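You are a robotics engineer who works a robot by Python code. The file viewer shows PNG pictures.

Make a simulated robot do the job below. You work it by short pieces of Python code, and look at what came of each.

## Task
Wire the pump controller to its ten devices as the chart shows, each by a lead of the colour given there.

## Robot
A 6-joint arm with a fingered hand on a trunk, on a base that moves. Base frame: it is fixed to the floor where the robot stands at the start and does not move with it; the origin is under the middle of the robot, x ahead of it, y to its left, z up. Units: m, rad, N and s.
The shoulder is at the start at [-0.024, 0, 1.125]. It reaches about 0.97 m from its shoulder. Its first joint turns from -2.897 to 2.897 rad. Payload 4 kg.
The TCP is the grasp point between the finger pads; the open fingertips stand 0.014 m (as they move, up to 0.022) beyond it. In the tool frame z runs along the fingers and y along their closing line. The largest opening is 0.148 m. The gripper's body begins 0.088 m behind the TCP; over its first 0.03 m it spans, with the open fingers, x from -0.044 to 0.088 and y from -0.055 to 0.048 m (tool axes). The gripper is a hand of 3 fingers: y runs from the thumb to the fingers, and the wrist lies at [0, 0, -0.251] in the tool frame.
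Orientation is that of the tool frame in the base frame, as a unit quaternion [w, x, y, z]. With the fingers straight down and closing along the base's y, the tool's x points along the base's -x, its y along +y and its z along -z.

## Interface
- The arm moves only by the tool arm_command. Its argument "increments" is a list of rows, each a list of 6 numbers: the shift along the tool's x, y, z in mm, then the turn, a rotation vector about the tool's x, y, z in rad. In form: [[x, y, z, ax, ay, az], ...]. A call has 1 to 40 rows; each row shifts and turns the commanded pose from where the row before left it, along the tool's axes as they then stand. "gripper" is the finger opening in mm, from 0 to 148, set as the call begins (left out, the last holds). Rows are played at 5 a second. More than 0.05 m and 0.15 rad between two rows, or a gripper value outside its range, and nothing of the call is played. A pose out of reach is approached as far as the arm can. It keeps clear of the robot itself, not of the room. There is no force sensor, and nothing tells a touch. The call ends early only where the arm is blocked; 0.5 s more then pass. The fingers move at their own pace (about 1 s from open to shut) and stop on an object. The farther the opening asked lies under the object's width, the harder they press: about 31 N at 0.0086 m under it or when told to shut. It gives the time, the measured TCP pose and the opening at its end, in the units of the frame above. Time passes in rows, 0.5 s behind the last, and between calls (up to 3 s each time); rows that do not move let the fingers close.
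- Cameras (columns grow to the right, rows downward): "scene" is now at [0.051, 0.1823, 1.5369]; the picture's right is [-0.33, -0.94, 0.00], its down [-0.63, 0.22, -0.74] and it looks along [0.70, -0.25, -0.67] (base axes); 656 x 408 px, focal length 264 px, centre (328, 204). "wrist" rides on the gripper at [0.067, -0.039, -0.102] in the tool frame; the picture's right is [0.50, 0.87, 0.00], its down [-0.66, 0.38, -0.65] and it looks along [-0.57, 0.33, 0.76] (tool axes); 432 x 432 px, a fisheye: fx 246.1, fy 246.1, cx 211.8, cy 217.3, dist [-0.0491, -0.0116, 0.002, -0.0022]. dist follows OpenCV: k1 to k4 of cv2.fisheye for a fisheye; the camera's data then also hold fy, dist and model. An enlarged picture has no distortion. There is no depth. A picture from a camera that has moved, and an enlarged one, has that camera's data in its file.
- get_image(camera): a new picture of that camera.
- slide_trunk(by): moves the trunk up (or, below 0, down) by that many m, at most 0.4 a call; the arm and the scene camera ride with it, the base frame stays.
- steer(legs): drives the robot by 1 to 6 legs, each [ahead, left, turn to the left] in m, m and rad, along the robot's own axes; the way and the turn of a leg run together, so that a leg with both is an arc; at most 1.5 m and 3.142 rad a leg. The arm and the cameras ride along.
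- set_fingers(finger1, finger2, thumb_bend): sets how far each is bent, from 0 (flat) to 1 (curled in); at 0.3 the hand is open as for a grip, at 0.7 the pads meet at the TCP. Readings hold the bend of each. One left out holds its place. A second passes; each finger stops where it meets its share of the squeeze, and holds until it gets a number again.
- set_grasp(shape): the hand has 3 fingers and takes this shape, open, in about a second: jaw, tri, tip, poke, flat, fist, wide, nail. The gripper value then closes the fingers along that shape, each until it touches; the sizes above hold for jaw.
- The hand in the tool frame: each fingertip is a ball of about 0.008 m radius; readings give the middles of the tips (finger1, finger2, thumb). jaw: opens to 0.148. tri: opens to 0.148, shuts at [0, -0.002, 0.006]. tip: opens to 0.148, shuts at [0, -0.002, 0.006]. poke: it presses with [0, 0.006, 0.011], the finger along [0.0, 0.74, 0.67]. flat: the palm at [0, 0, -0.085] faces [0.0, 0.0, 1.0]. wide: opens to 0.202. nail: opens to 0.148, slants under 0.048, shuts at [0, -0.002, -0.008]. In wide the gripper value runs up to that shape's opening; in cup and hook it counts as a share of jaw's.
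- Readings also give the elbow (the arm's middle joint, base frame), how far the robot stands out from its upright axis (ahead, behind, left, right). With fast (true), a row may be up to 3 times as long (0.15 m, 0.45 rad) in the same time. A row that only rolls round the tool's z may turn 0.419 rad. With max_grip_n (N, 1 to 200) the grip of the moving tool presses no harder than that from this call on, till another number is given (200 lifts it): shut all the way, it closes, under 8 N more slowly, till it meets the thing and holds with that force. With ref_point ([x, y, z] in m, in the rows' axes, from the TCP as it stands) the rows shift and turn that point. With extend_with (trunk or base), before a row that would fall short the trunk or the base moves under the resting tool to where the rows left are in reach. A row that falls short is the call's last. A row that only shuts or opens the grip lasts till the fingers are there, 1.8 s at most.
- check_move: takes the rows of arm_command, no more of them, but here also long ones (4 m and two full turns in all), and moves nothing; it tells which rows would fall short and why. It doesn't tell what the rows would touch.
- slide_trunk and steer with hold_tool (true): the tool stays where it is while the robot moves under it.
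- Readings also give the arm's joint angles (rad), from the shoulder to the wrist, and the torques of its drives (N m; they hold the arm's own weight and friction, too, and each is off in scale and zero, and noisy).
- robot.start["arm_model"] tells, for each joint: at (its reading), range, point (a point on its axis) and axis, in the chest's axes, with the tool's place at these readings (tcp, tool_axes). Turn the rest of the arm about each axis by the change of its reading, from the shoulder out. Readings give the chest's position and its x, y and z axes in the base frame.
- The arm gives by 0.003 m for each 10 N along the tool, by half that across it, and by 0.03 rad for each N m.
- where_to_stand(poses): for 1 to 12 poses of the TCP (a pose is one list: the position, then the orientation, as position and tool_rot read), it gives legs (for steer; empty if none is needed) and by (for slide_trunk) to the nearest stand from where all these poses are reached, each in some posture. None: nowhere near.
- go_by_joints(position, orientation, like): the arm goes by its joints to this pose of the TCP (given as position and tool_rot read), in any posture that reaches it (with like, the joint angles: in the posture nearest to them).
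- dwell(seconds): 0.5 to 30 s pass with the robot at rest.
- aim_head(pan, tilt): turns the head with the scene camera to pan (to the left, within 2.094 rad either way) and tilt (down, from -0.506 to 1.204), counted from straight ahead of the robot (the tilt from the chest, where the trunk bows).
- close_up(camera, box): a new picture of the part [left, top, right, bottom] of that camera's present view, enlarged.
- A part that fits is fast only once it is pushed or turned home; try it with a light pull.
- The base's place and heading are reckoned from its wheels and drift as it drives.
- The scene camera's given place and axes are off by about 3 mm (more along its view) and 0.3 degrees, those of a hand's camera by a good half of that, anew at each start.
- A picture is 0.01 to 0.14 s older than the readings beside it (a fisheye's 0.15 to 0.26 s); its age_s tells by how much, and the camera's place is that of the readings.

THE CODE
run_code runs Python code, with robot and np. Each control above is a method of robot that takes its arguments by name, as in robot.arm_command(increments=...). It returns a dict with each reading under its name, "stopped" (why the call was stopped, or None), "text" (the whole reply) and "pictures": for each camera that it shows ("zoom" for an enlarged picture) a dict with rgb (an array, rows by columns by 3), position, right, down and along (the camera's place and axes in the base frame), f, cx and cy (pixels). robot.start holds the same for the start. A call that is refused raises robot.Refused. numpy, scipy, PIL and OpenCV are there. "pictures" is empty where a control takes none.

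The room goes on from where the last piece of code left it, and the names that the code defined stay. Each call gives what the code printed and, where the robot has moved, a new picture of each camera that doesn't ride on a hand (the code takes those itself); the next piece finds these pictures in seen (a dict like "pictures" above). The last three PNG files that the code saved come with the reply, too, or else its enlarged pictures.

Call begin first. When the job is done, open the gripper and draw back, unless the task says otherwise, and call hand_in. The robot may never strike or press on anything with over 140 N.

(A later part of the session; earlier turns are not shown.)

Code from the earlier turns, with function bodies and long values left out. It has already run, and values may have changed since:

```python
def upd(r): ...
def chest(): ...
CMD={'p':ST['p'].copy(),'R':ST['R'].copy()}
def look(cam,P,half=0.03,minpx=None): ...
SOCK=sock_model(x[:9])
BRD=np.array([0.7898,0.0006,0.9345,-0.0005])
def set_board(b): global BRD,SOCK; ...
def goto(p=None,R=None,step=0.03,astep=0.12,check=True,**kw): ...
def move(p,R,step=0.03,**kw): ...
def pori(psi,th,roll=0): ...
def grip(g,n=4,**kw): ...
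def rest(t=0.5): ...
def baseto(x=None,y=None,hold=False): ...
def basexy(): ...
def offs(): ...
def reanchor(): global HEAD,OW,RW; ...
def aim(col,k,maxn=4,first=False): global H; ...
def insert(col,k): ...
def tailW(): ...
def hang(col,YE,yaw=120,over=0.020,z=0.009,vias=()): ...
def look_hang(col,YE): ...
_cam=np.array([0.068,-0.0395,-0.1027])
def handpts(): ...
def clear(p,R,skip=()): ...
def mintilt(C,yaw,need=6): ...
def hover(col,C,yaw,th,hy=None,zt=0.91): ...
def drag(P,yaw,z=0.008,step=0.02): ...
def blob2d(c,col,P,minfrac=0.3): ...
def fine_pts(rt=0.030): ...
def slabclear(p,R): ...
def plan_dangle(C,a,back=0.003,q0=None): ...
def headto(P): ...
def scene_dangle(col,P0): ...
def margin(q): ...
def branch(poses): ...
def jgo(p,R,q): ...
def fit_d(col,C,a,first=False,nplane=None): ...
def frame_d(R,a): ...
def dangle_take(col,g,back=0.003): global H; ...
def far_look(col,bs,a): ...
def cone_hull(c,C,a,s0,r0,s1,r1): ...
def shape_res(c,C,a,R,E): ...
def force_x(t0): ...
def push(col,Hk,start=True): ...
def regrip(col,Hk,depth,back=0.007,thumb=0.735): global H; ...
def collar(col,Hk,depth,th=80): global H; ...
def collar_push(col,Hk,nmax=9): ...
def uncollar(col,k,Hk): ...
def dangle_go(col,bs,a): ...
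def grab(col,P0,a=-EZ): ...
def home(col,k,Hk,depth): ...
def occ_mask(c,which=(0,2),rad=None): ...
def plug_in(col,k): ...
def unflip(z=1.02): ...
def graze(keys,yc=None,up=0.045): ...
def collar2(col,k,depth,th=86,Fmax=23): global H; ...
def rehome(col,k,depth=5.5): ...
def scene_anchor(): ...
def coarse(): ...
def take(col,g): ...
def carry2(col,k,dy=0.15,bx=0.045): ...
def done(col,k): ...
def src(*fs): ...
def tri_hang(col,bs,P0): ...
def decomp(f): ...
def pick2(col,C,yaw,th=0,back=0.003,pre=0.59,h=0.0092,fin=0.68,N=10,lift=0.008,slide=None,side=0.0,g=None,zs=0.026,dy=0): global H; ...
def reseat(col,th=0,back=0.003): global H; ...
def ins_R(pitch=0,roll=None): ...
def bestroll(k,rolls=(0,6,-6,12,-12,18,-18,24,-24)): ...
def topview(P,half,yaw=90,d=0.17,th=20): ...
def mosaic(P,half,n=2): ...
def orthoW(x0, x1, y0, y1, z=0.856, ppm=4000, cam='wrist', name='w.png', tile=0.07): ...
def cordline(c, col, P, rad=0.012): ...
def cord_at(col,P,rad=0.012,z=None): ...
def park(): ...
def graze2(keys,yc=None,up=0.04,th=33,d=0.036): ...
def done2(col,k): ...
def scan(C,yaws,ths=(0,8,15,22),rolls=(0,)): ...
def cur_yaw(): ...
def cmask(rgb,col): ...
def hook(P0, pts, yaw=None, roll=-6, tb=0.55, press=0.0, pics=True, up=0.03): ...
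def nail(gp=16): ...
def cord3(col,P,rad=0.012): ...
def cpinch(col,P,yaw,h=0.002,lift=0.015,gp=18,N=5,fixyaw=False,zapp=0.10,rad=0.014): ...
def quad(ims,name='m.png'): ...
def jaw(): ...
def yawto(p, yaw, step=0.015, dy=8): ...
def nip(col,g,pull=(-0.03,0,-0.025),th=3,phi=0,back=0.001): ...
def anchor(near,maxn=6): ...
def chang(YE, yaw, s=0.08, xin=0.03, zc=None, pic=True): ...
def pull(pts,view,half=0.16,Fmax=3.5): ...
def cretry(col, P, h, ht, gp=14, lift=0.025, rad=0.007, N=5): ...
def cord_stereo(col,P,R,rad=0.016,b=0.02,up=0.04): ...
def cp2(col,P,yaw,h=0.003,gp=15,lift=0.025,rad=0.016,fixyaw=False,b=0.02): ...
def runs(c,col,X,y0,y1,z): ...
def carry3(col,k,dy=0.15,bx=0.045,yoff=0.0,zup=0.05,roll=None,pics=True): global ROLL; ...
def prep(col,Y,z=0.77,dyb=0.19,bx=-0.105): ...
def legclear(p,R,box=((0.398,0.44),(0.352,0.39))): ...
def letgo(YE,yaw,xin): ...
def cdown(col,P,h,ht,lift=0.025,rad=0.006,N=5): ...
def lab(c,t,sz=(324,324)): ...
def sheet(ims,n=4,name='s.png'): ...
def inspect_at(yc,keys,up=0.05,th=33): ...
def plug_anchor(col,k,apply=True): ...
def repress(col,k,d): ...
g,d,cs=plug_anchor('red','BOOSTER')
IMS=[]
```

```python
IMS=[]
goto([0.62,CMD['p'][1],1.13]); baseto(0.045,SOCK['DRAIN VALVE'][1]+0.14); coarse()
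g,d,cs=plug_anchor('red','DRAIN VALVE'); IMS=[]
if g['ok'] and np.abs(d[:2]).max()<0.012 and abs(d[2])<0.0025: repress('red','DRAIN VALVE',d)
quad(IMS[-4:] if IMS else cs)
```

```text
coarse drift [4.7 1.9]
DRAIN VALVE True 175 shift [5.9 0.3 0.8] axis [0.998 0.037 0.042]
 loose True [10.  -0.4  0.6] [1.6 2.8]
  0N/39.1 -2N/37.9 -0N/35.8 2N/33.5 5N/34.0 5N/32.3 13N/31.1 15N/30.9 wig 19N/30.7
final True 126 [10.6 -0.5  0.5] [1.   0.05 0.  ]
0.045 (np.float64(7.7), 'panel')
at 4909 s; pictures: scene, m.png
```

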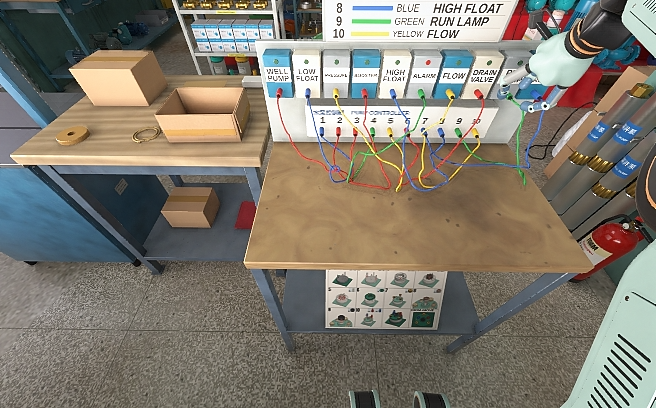

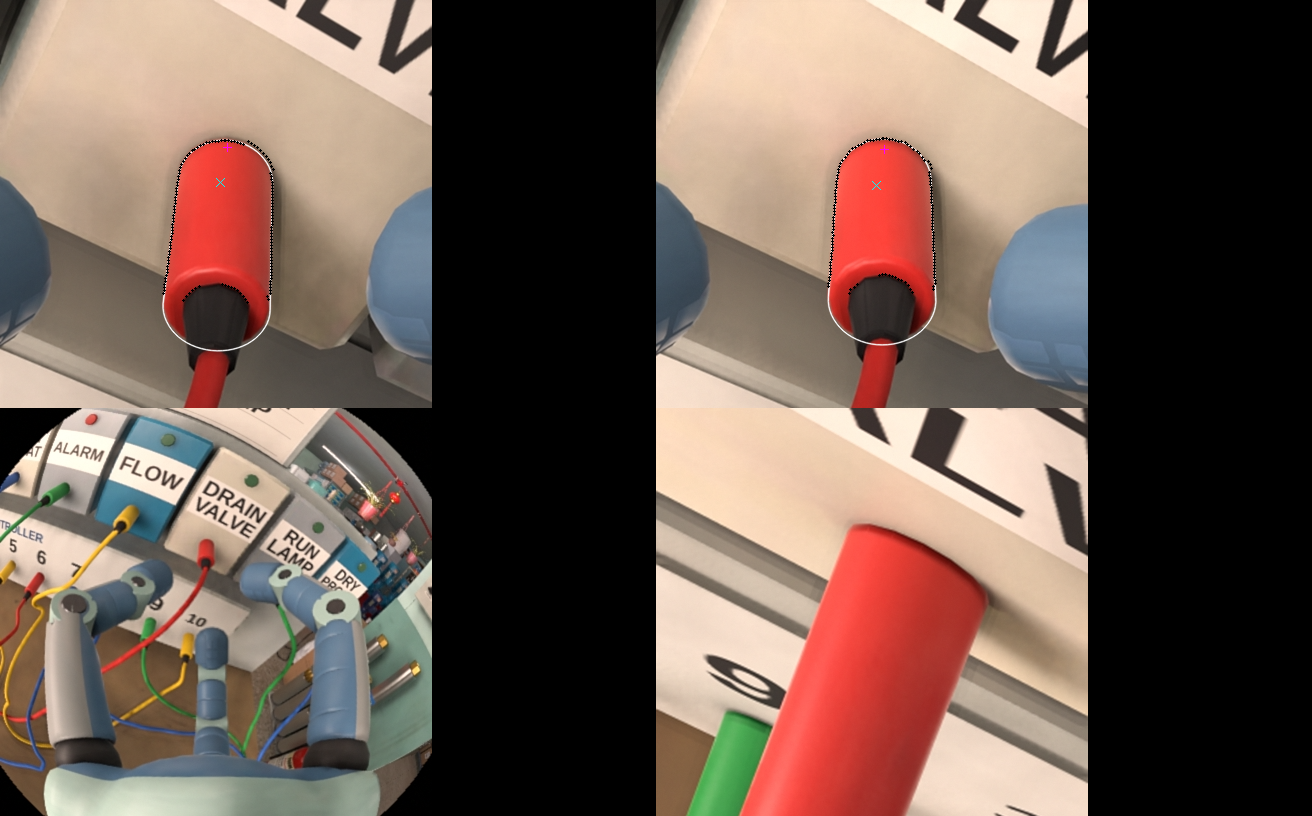

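```python
IMS=[]
def inspect_at(yc,keys,up=0.045,th=33):
    S=SOCK['ALARM']; R=pori(0,th); cam=R@_cam; x=np.interp(yc,[SOCK['DRY PROBE'][1],SOCK['WELL PUMP'][1]],[SOCK['DRY PROBE'][0],SOCK['WELL PUMP'][0]])
    for d in (0.040,0.045,0.05,0.055,0.06):
        p=np.array([x-d-cam[0],yc-cam[1],S[2]+up])
        if clear(p,R)[0]>14: break
    print(yc,d,clear(p,R))
    move(p+[-0.04,0,0.005],R); goto(p,R); rest()
    out=[lab(look('wrist',SOCK[k]+[-0.005,0,0],0.013 if isinstance(k,str) else 0.014),k) for k in keys]; goto(p+[-0.04,0,0.005],R); return out
grip(100); goto([0.68,CMD['p'][1],1.11]); baseto(0.06,-0.08)
A=inspect_at(-0.29,['DRY PROBE','RUN LAMP']); B=inspect_at(-0.215,['DRAIN VALVE',10]); C=inspect_at(-0.14,['FLOW',9,8]); D=inspect_at(-0.065,['ALARM',7,6])
sheet(A+B+C+D)
```

```text
-0.29 0.055 (np.float64(16.2), 'panel')
-0.215 0.055 (np.float64(17.0), 'panel')
-0.14 0.055 (np.float64(17.8), 'panel')
-0.065 0.055 (np.float64(18.7), 'panel')
at 4926 s; pictures: scene, s.png
```

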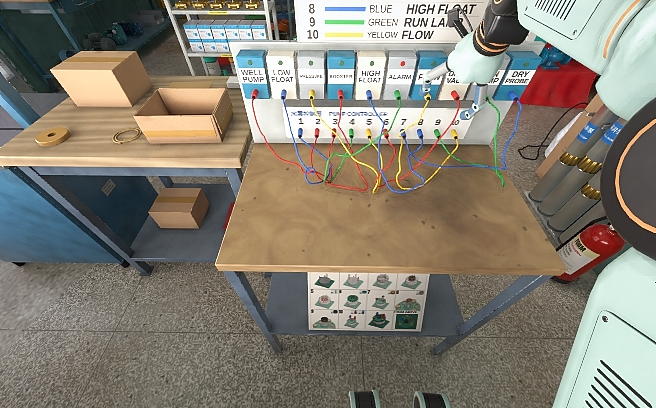

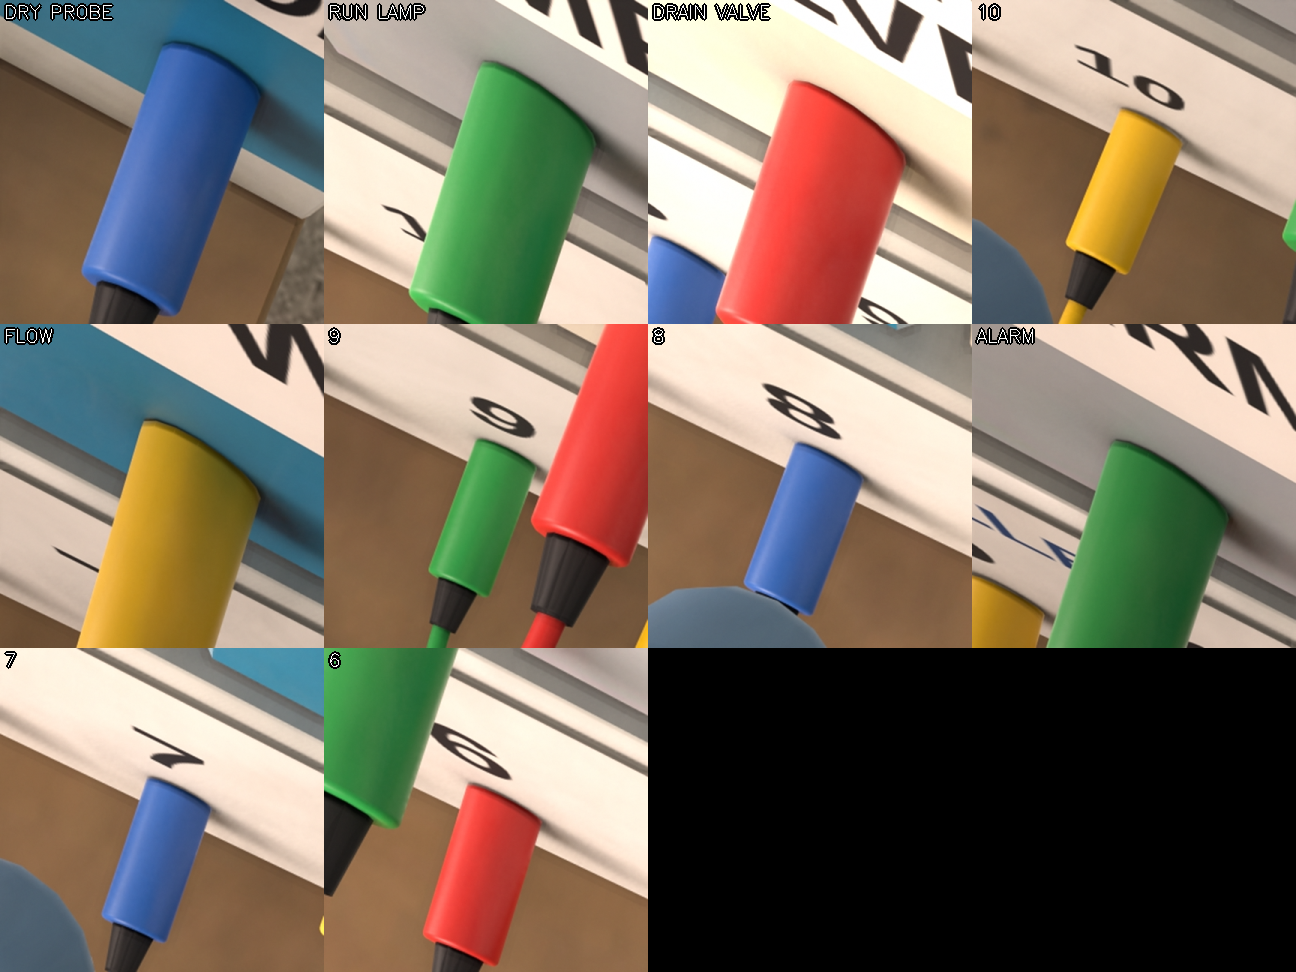

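```python
IMS=[]
goto([0.66,CMD['p'][1],1.11]); baseto(0.055,0.22); coarse()
A=inspect_at(0.0,['HIGH FLOAT',5]); B=inspect_at(0.075,['BOOSTER',4,3]); C=inspect_at(0.15,['PRESSURE',2])
goto([0.66,CMD['p'][1],1.11]); baseto(0.05,0.36); coarse()
D=inspect_at(0.295,['LOW FLOAT','WELL PUMP',1])
sheet(A+B+C+D)
```

```text
coarse drift [-5.3  7.9]
0.0 0.045 (np.float64(14.6), 'panel')
Traceback (most recent call last):
  File "code428", line 3, in <module>
    A=inspect_at(0.0,['HIGH FLOAT',5]); B=inspect_at(0.075,['BOOSTER',4,3]); C=inspect_at(0.15,['PRESSURE',2])
  File "code427", line 8, in inspect_at
    move(p+[-0.04,0,0.005],R); goto(p,R); rest()
                               ~~~~^^^^^
  File "code37", line 30, in goto
    if qs is None: raise RuntimeError('path not ok')
                   ^^^^^^^^^^^^^^^^^^^^^^^^^^^^^^^^^
RuntimeError: path not ok
at 4933 s; pictures: scene, 8597_zoom.png, 8598_zoom.png, 8599_zoom.png
```

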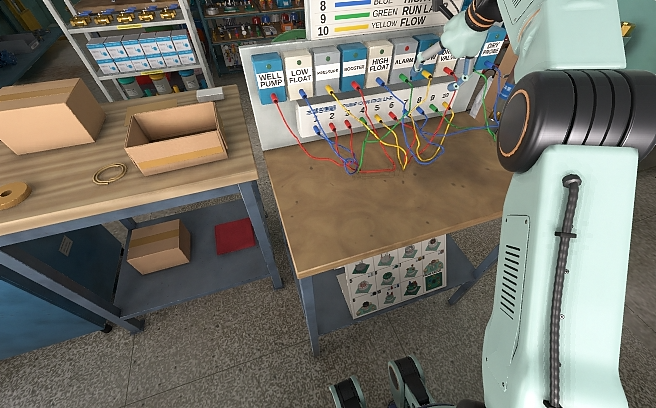

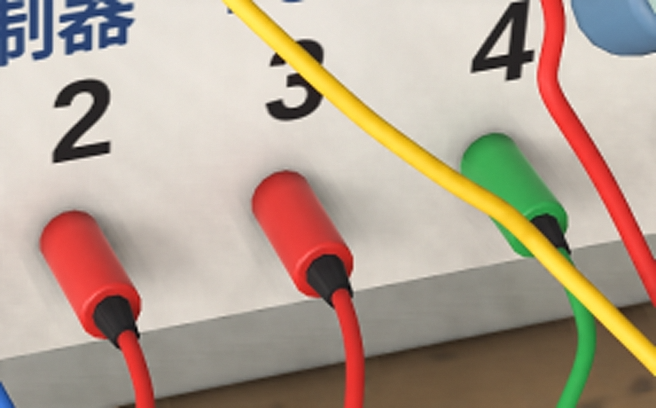

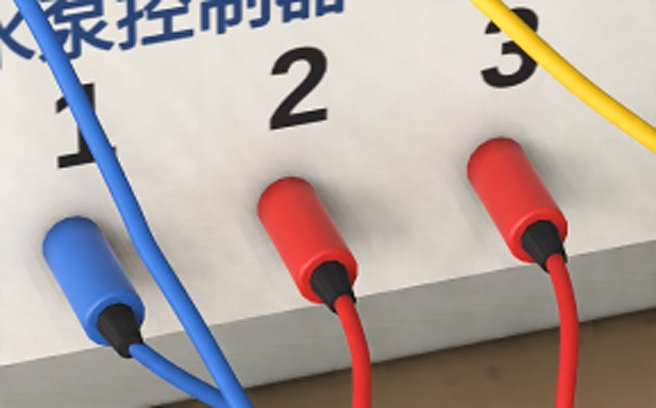

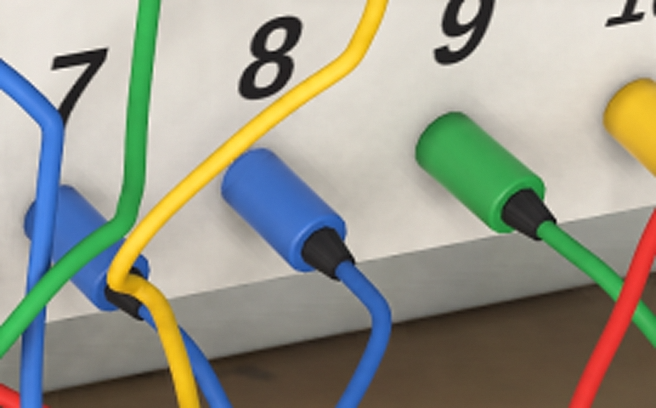

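```python
IMS=[]
baseto(0.055,0.16,hold=True)
A=inspect_at(0.0,['HIGH FLOAT',5]); B=inspect_at(0.075,['BOOSTER',4,3]); C=inspect_at(0.15,['PRESSURE',2])
goto([0.66,CMD['p'][1],1.11]); baseto(0.05,0.36); coarse()
D=inspect_at(0.295,['LOW FLOAT','WELL PUMP',1])
sheet(A+B+C+D)
```

```text
0.0 0.045 (np.float64(14.6), 'panel')
0.075 0.045 (np.float64(15.5), 'panel')
0.15 0.045 (np.float64(16.3), 'panel')
coarse drift [-1.9  6.2]
0.295 0.04 (np.float64(14.8), 'panel')
at 4953 s; pictures: scene, s.png
```

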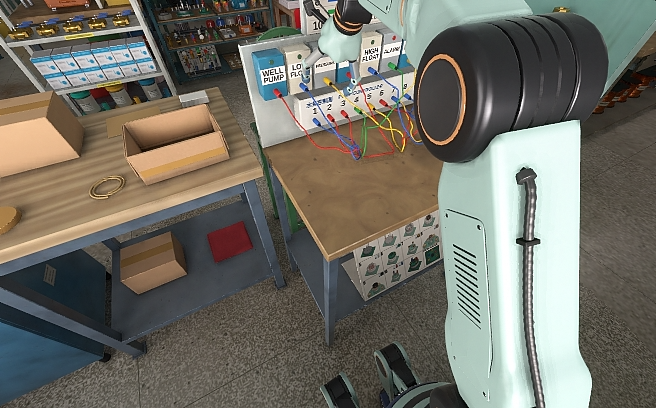

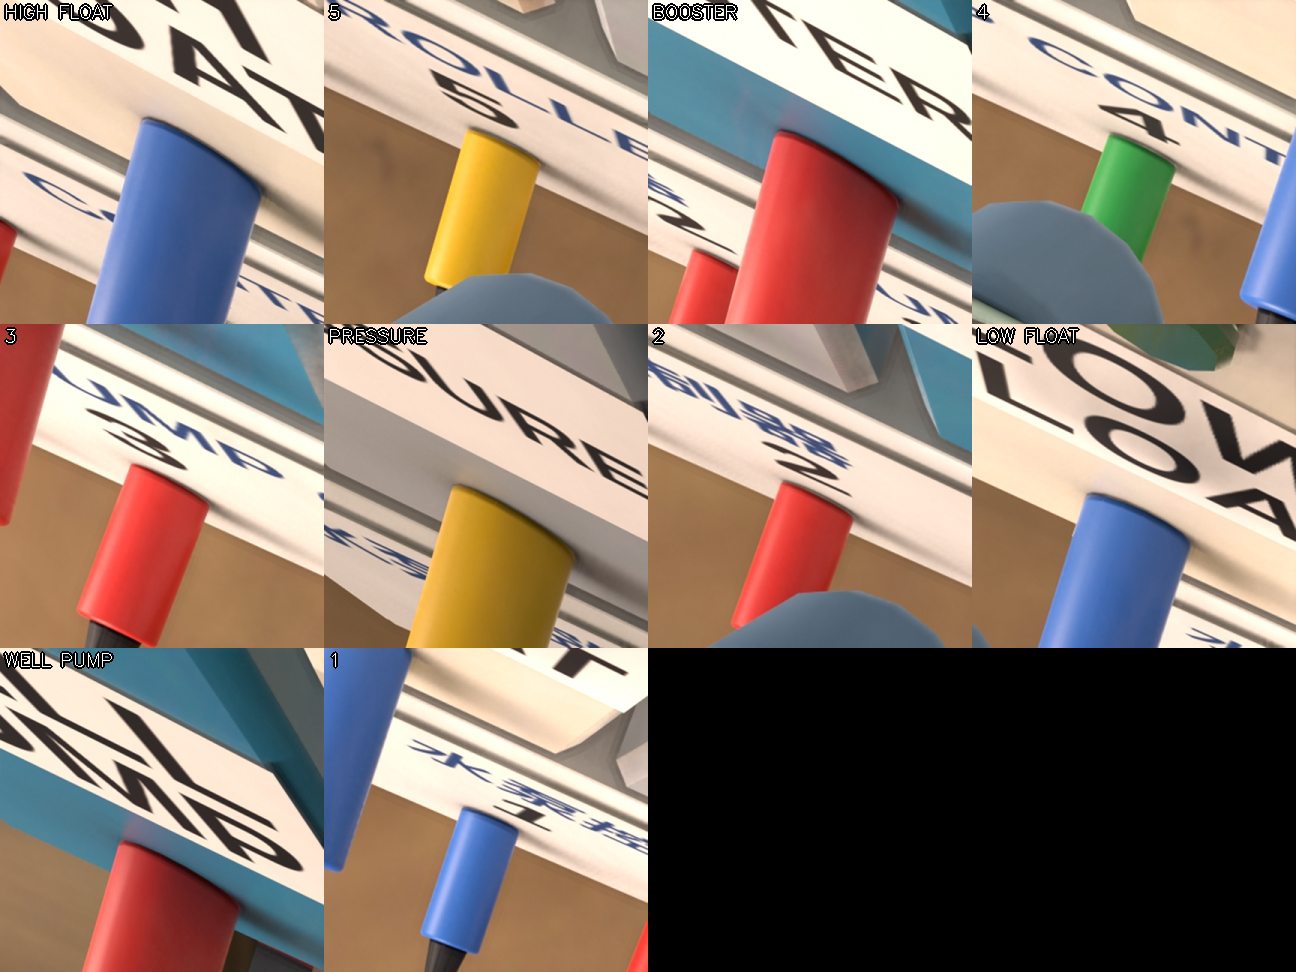

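```python
IMS=[]
goto([0.60,CMD['p'][1],1.12]); baseto(0.0,-0.1); grip(148,max_grip_n=200); park(); upd(robot.dwell(seconds=5))
cp=chest()[0]; upd(robot.aim_head(pan=-0.08,tilt=0.45))
a=look('scene',[0.82,0.02,1.30],0.2); upd(robot.aim_head(pan=-0.08,tilt=0.75))
b=look('scene',[0.72,0.02,0.97],0.26); c1=look('scene',[0.68,0.19,0.94],0.15); c2=look('scene',[0.68,-0.10,0.94],0.15)
quad([a,b,c1,c2]); print(CMD['p'],basexy())
```

```text
[ 0.3541 -0.4689  1.08  ] [-0.0032 -0.1047]
at 4971 s; pictures: scene, m.png
```

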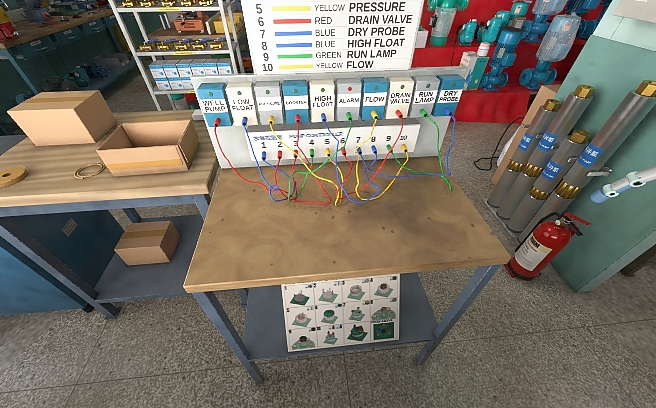

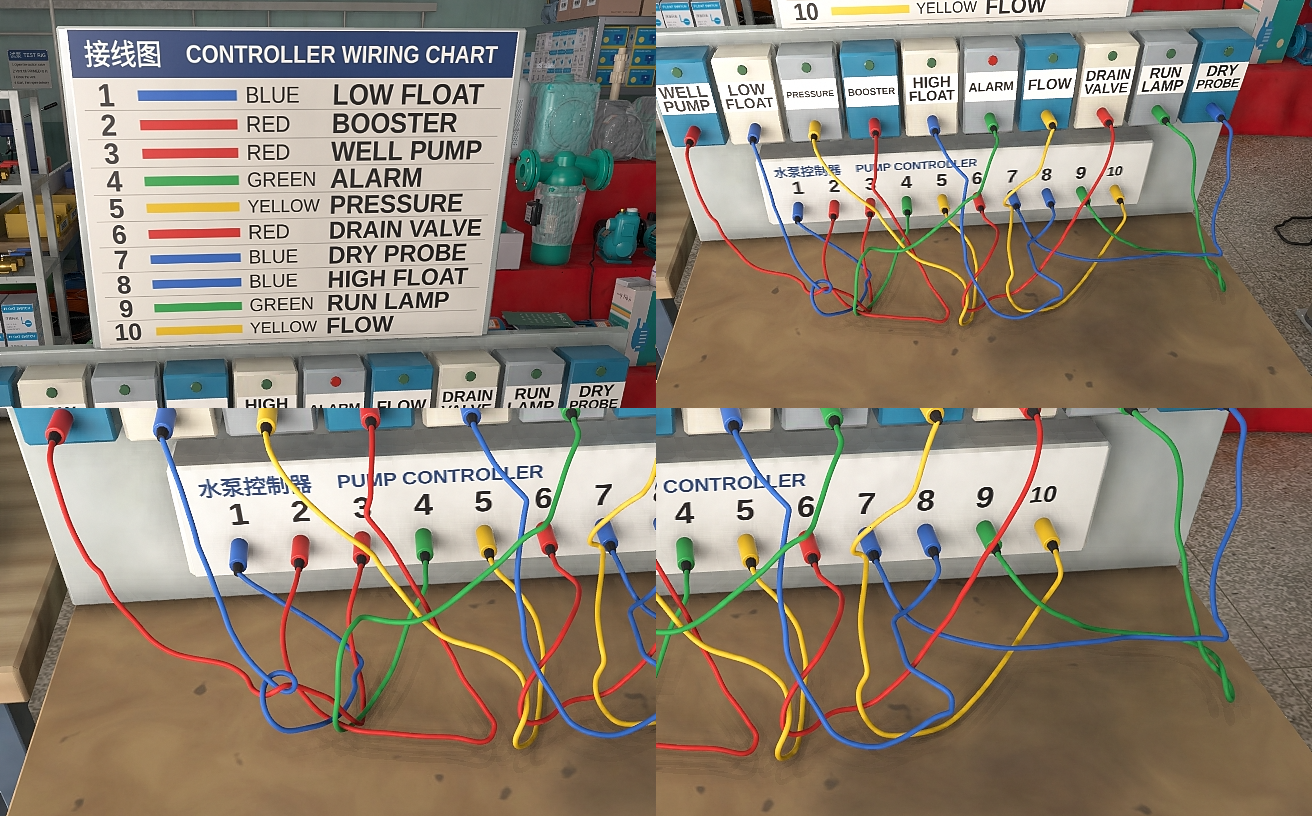

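```python
a=look('scene',[0.69,-0.085,0.90],0.06); b=look('scene',[0.63,0.19,0.875],0.07); c1=look('scene',[0.68,0.17,0.9],0.10); c2=look('scene',[0.64,0.01,0.89],0.08)
quad([a,b,c1,c2])
```

```text
at 4971 s; pictures: m.png
```

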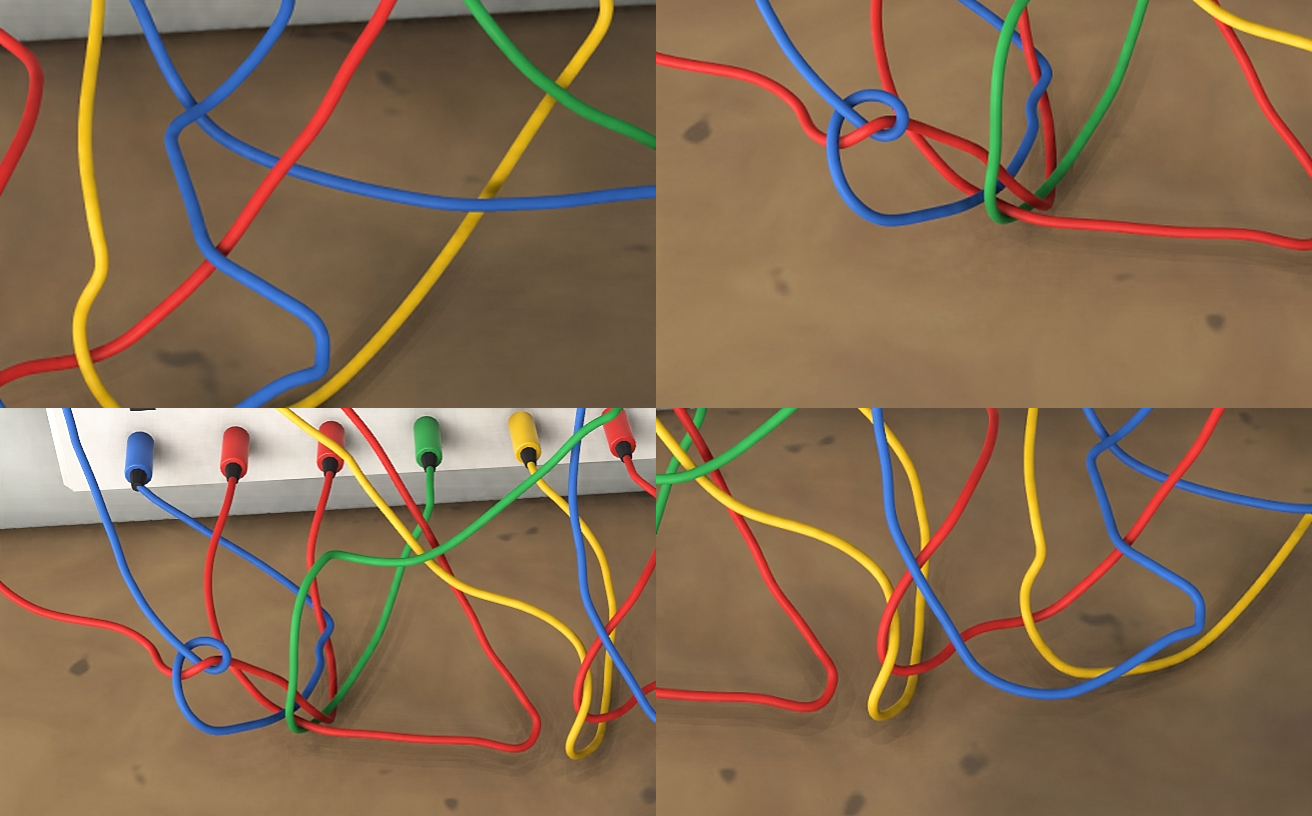

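Request:
hand_in()

```text
Handed in.
```

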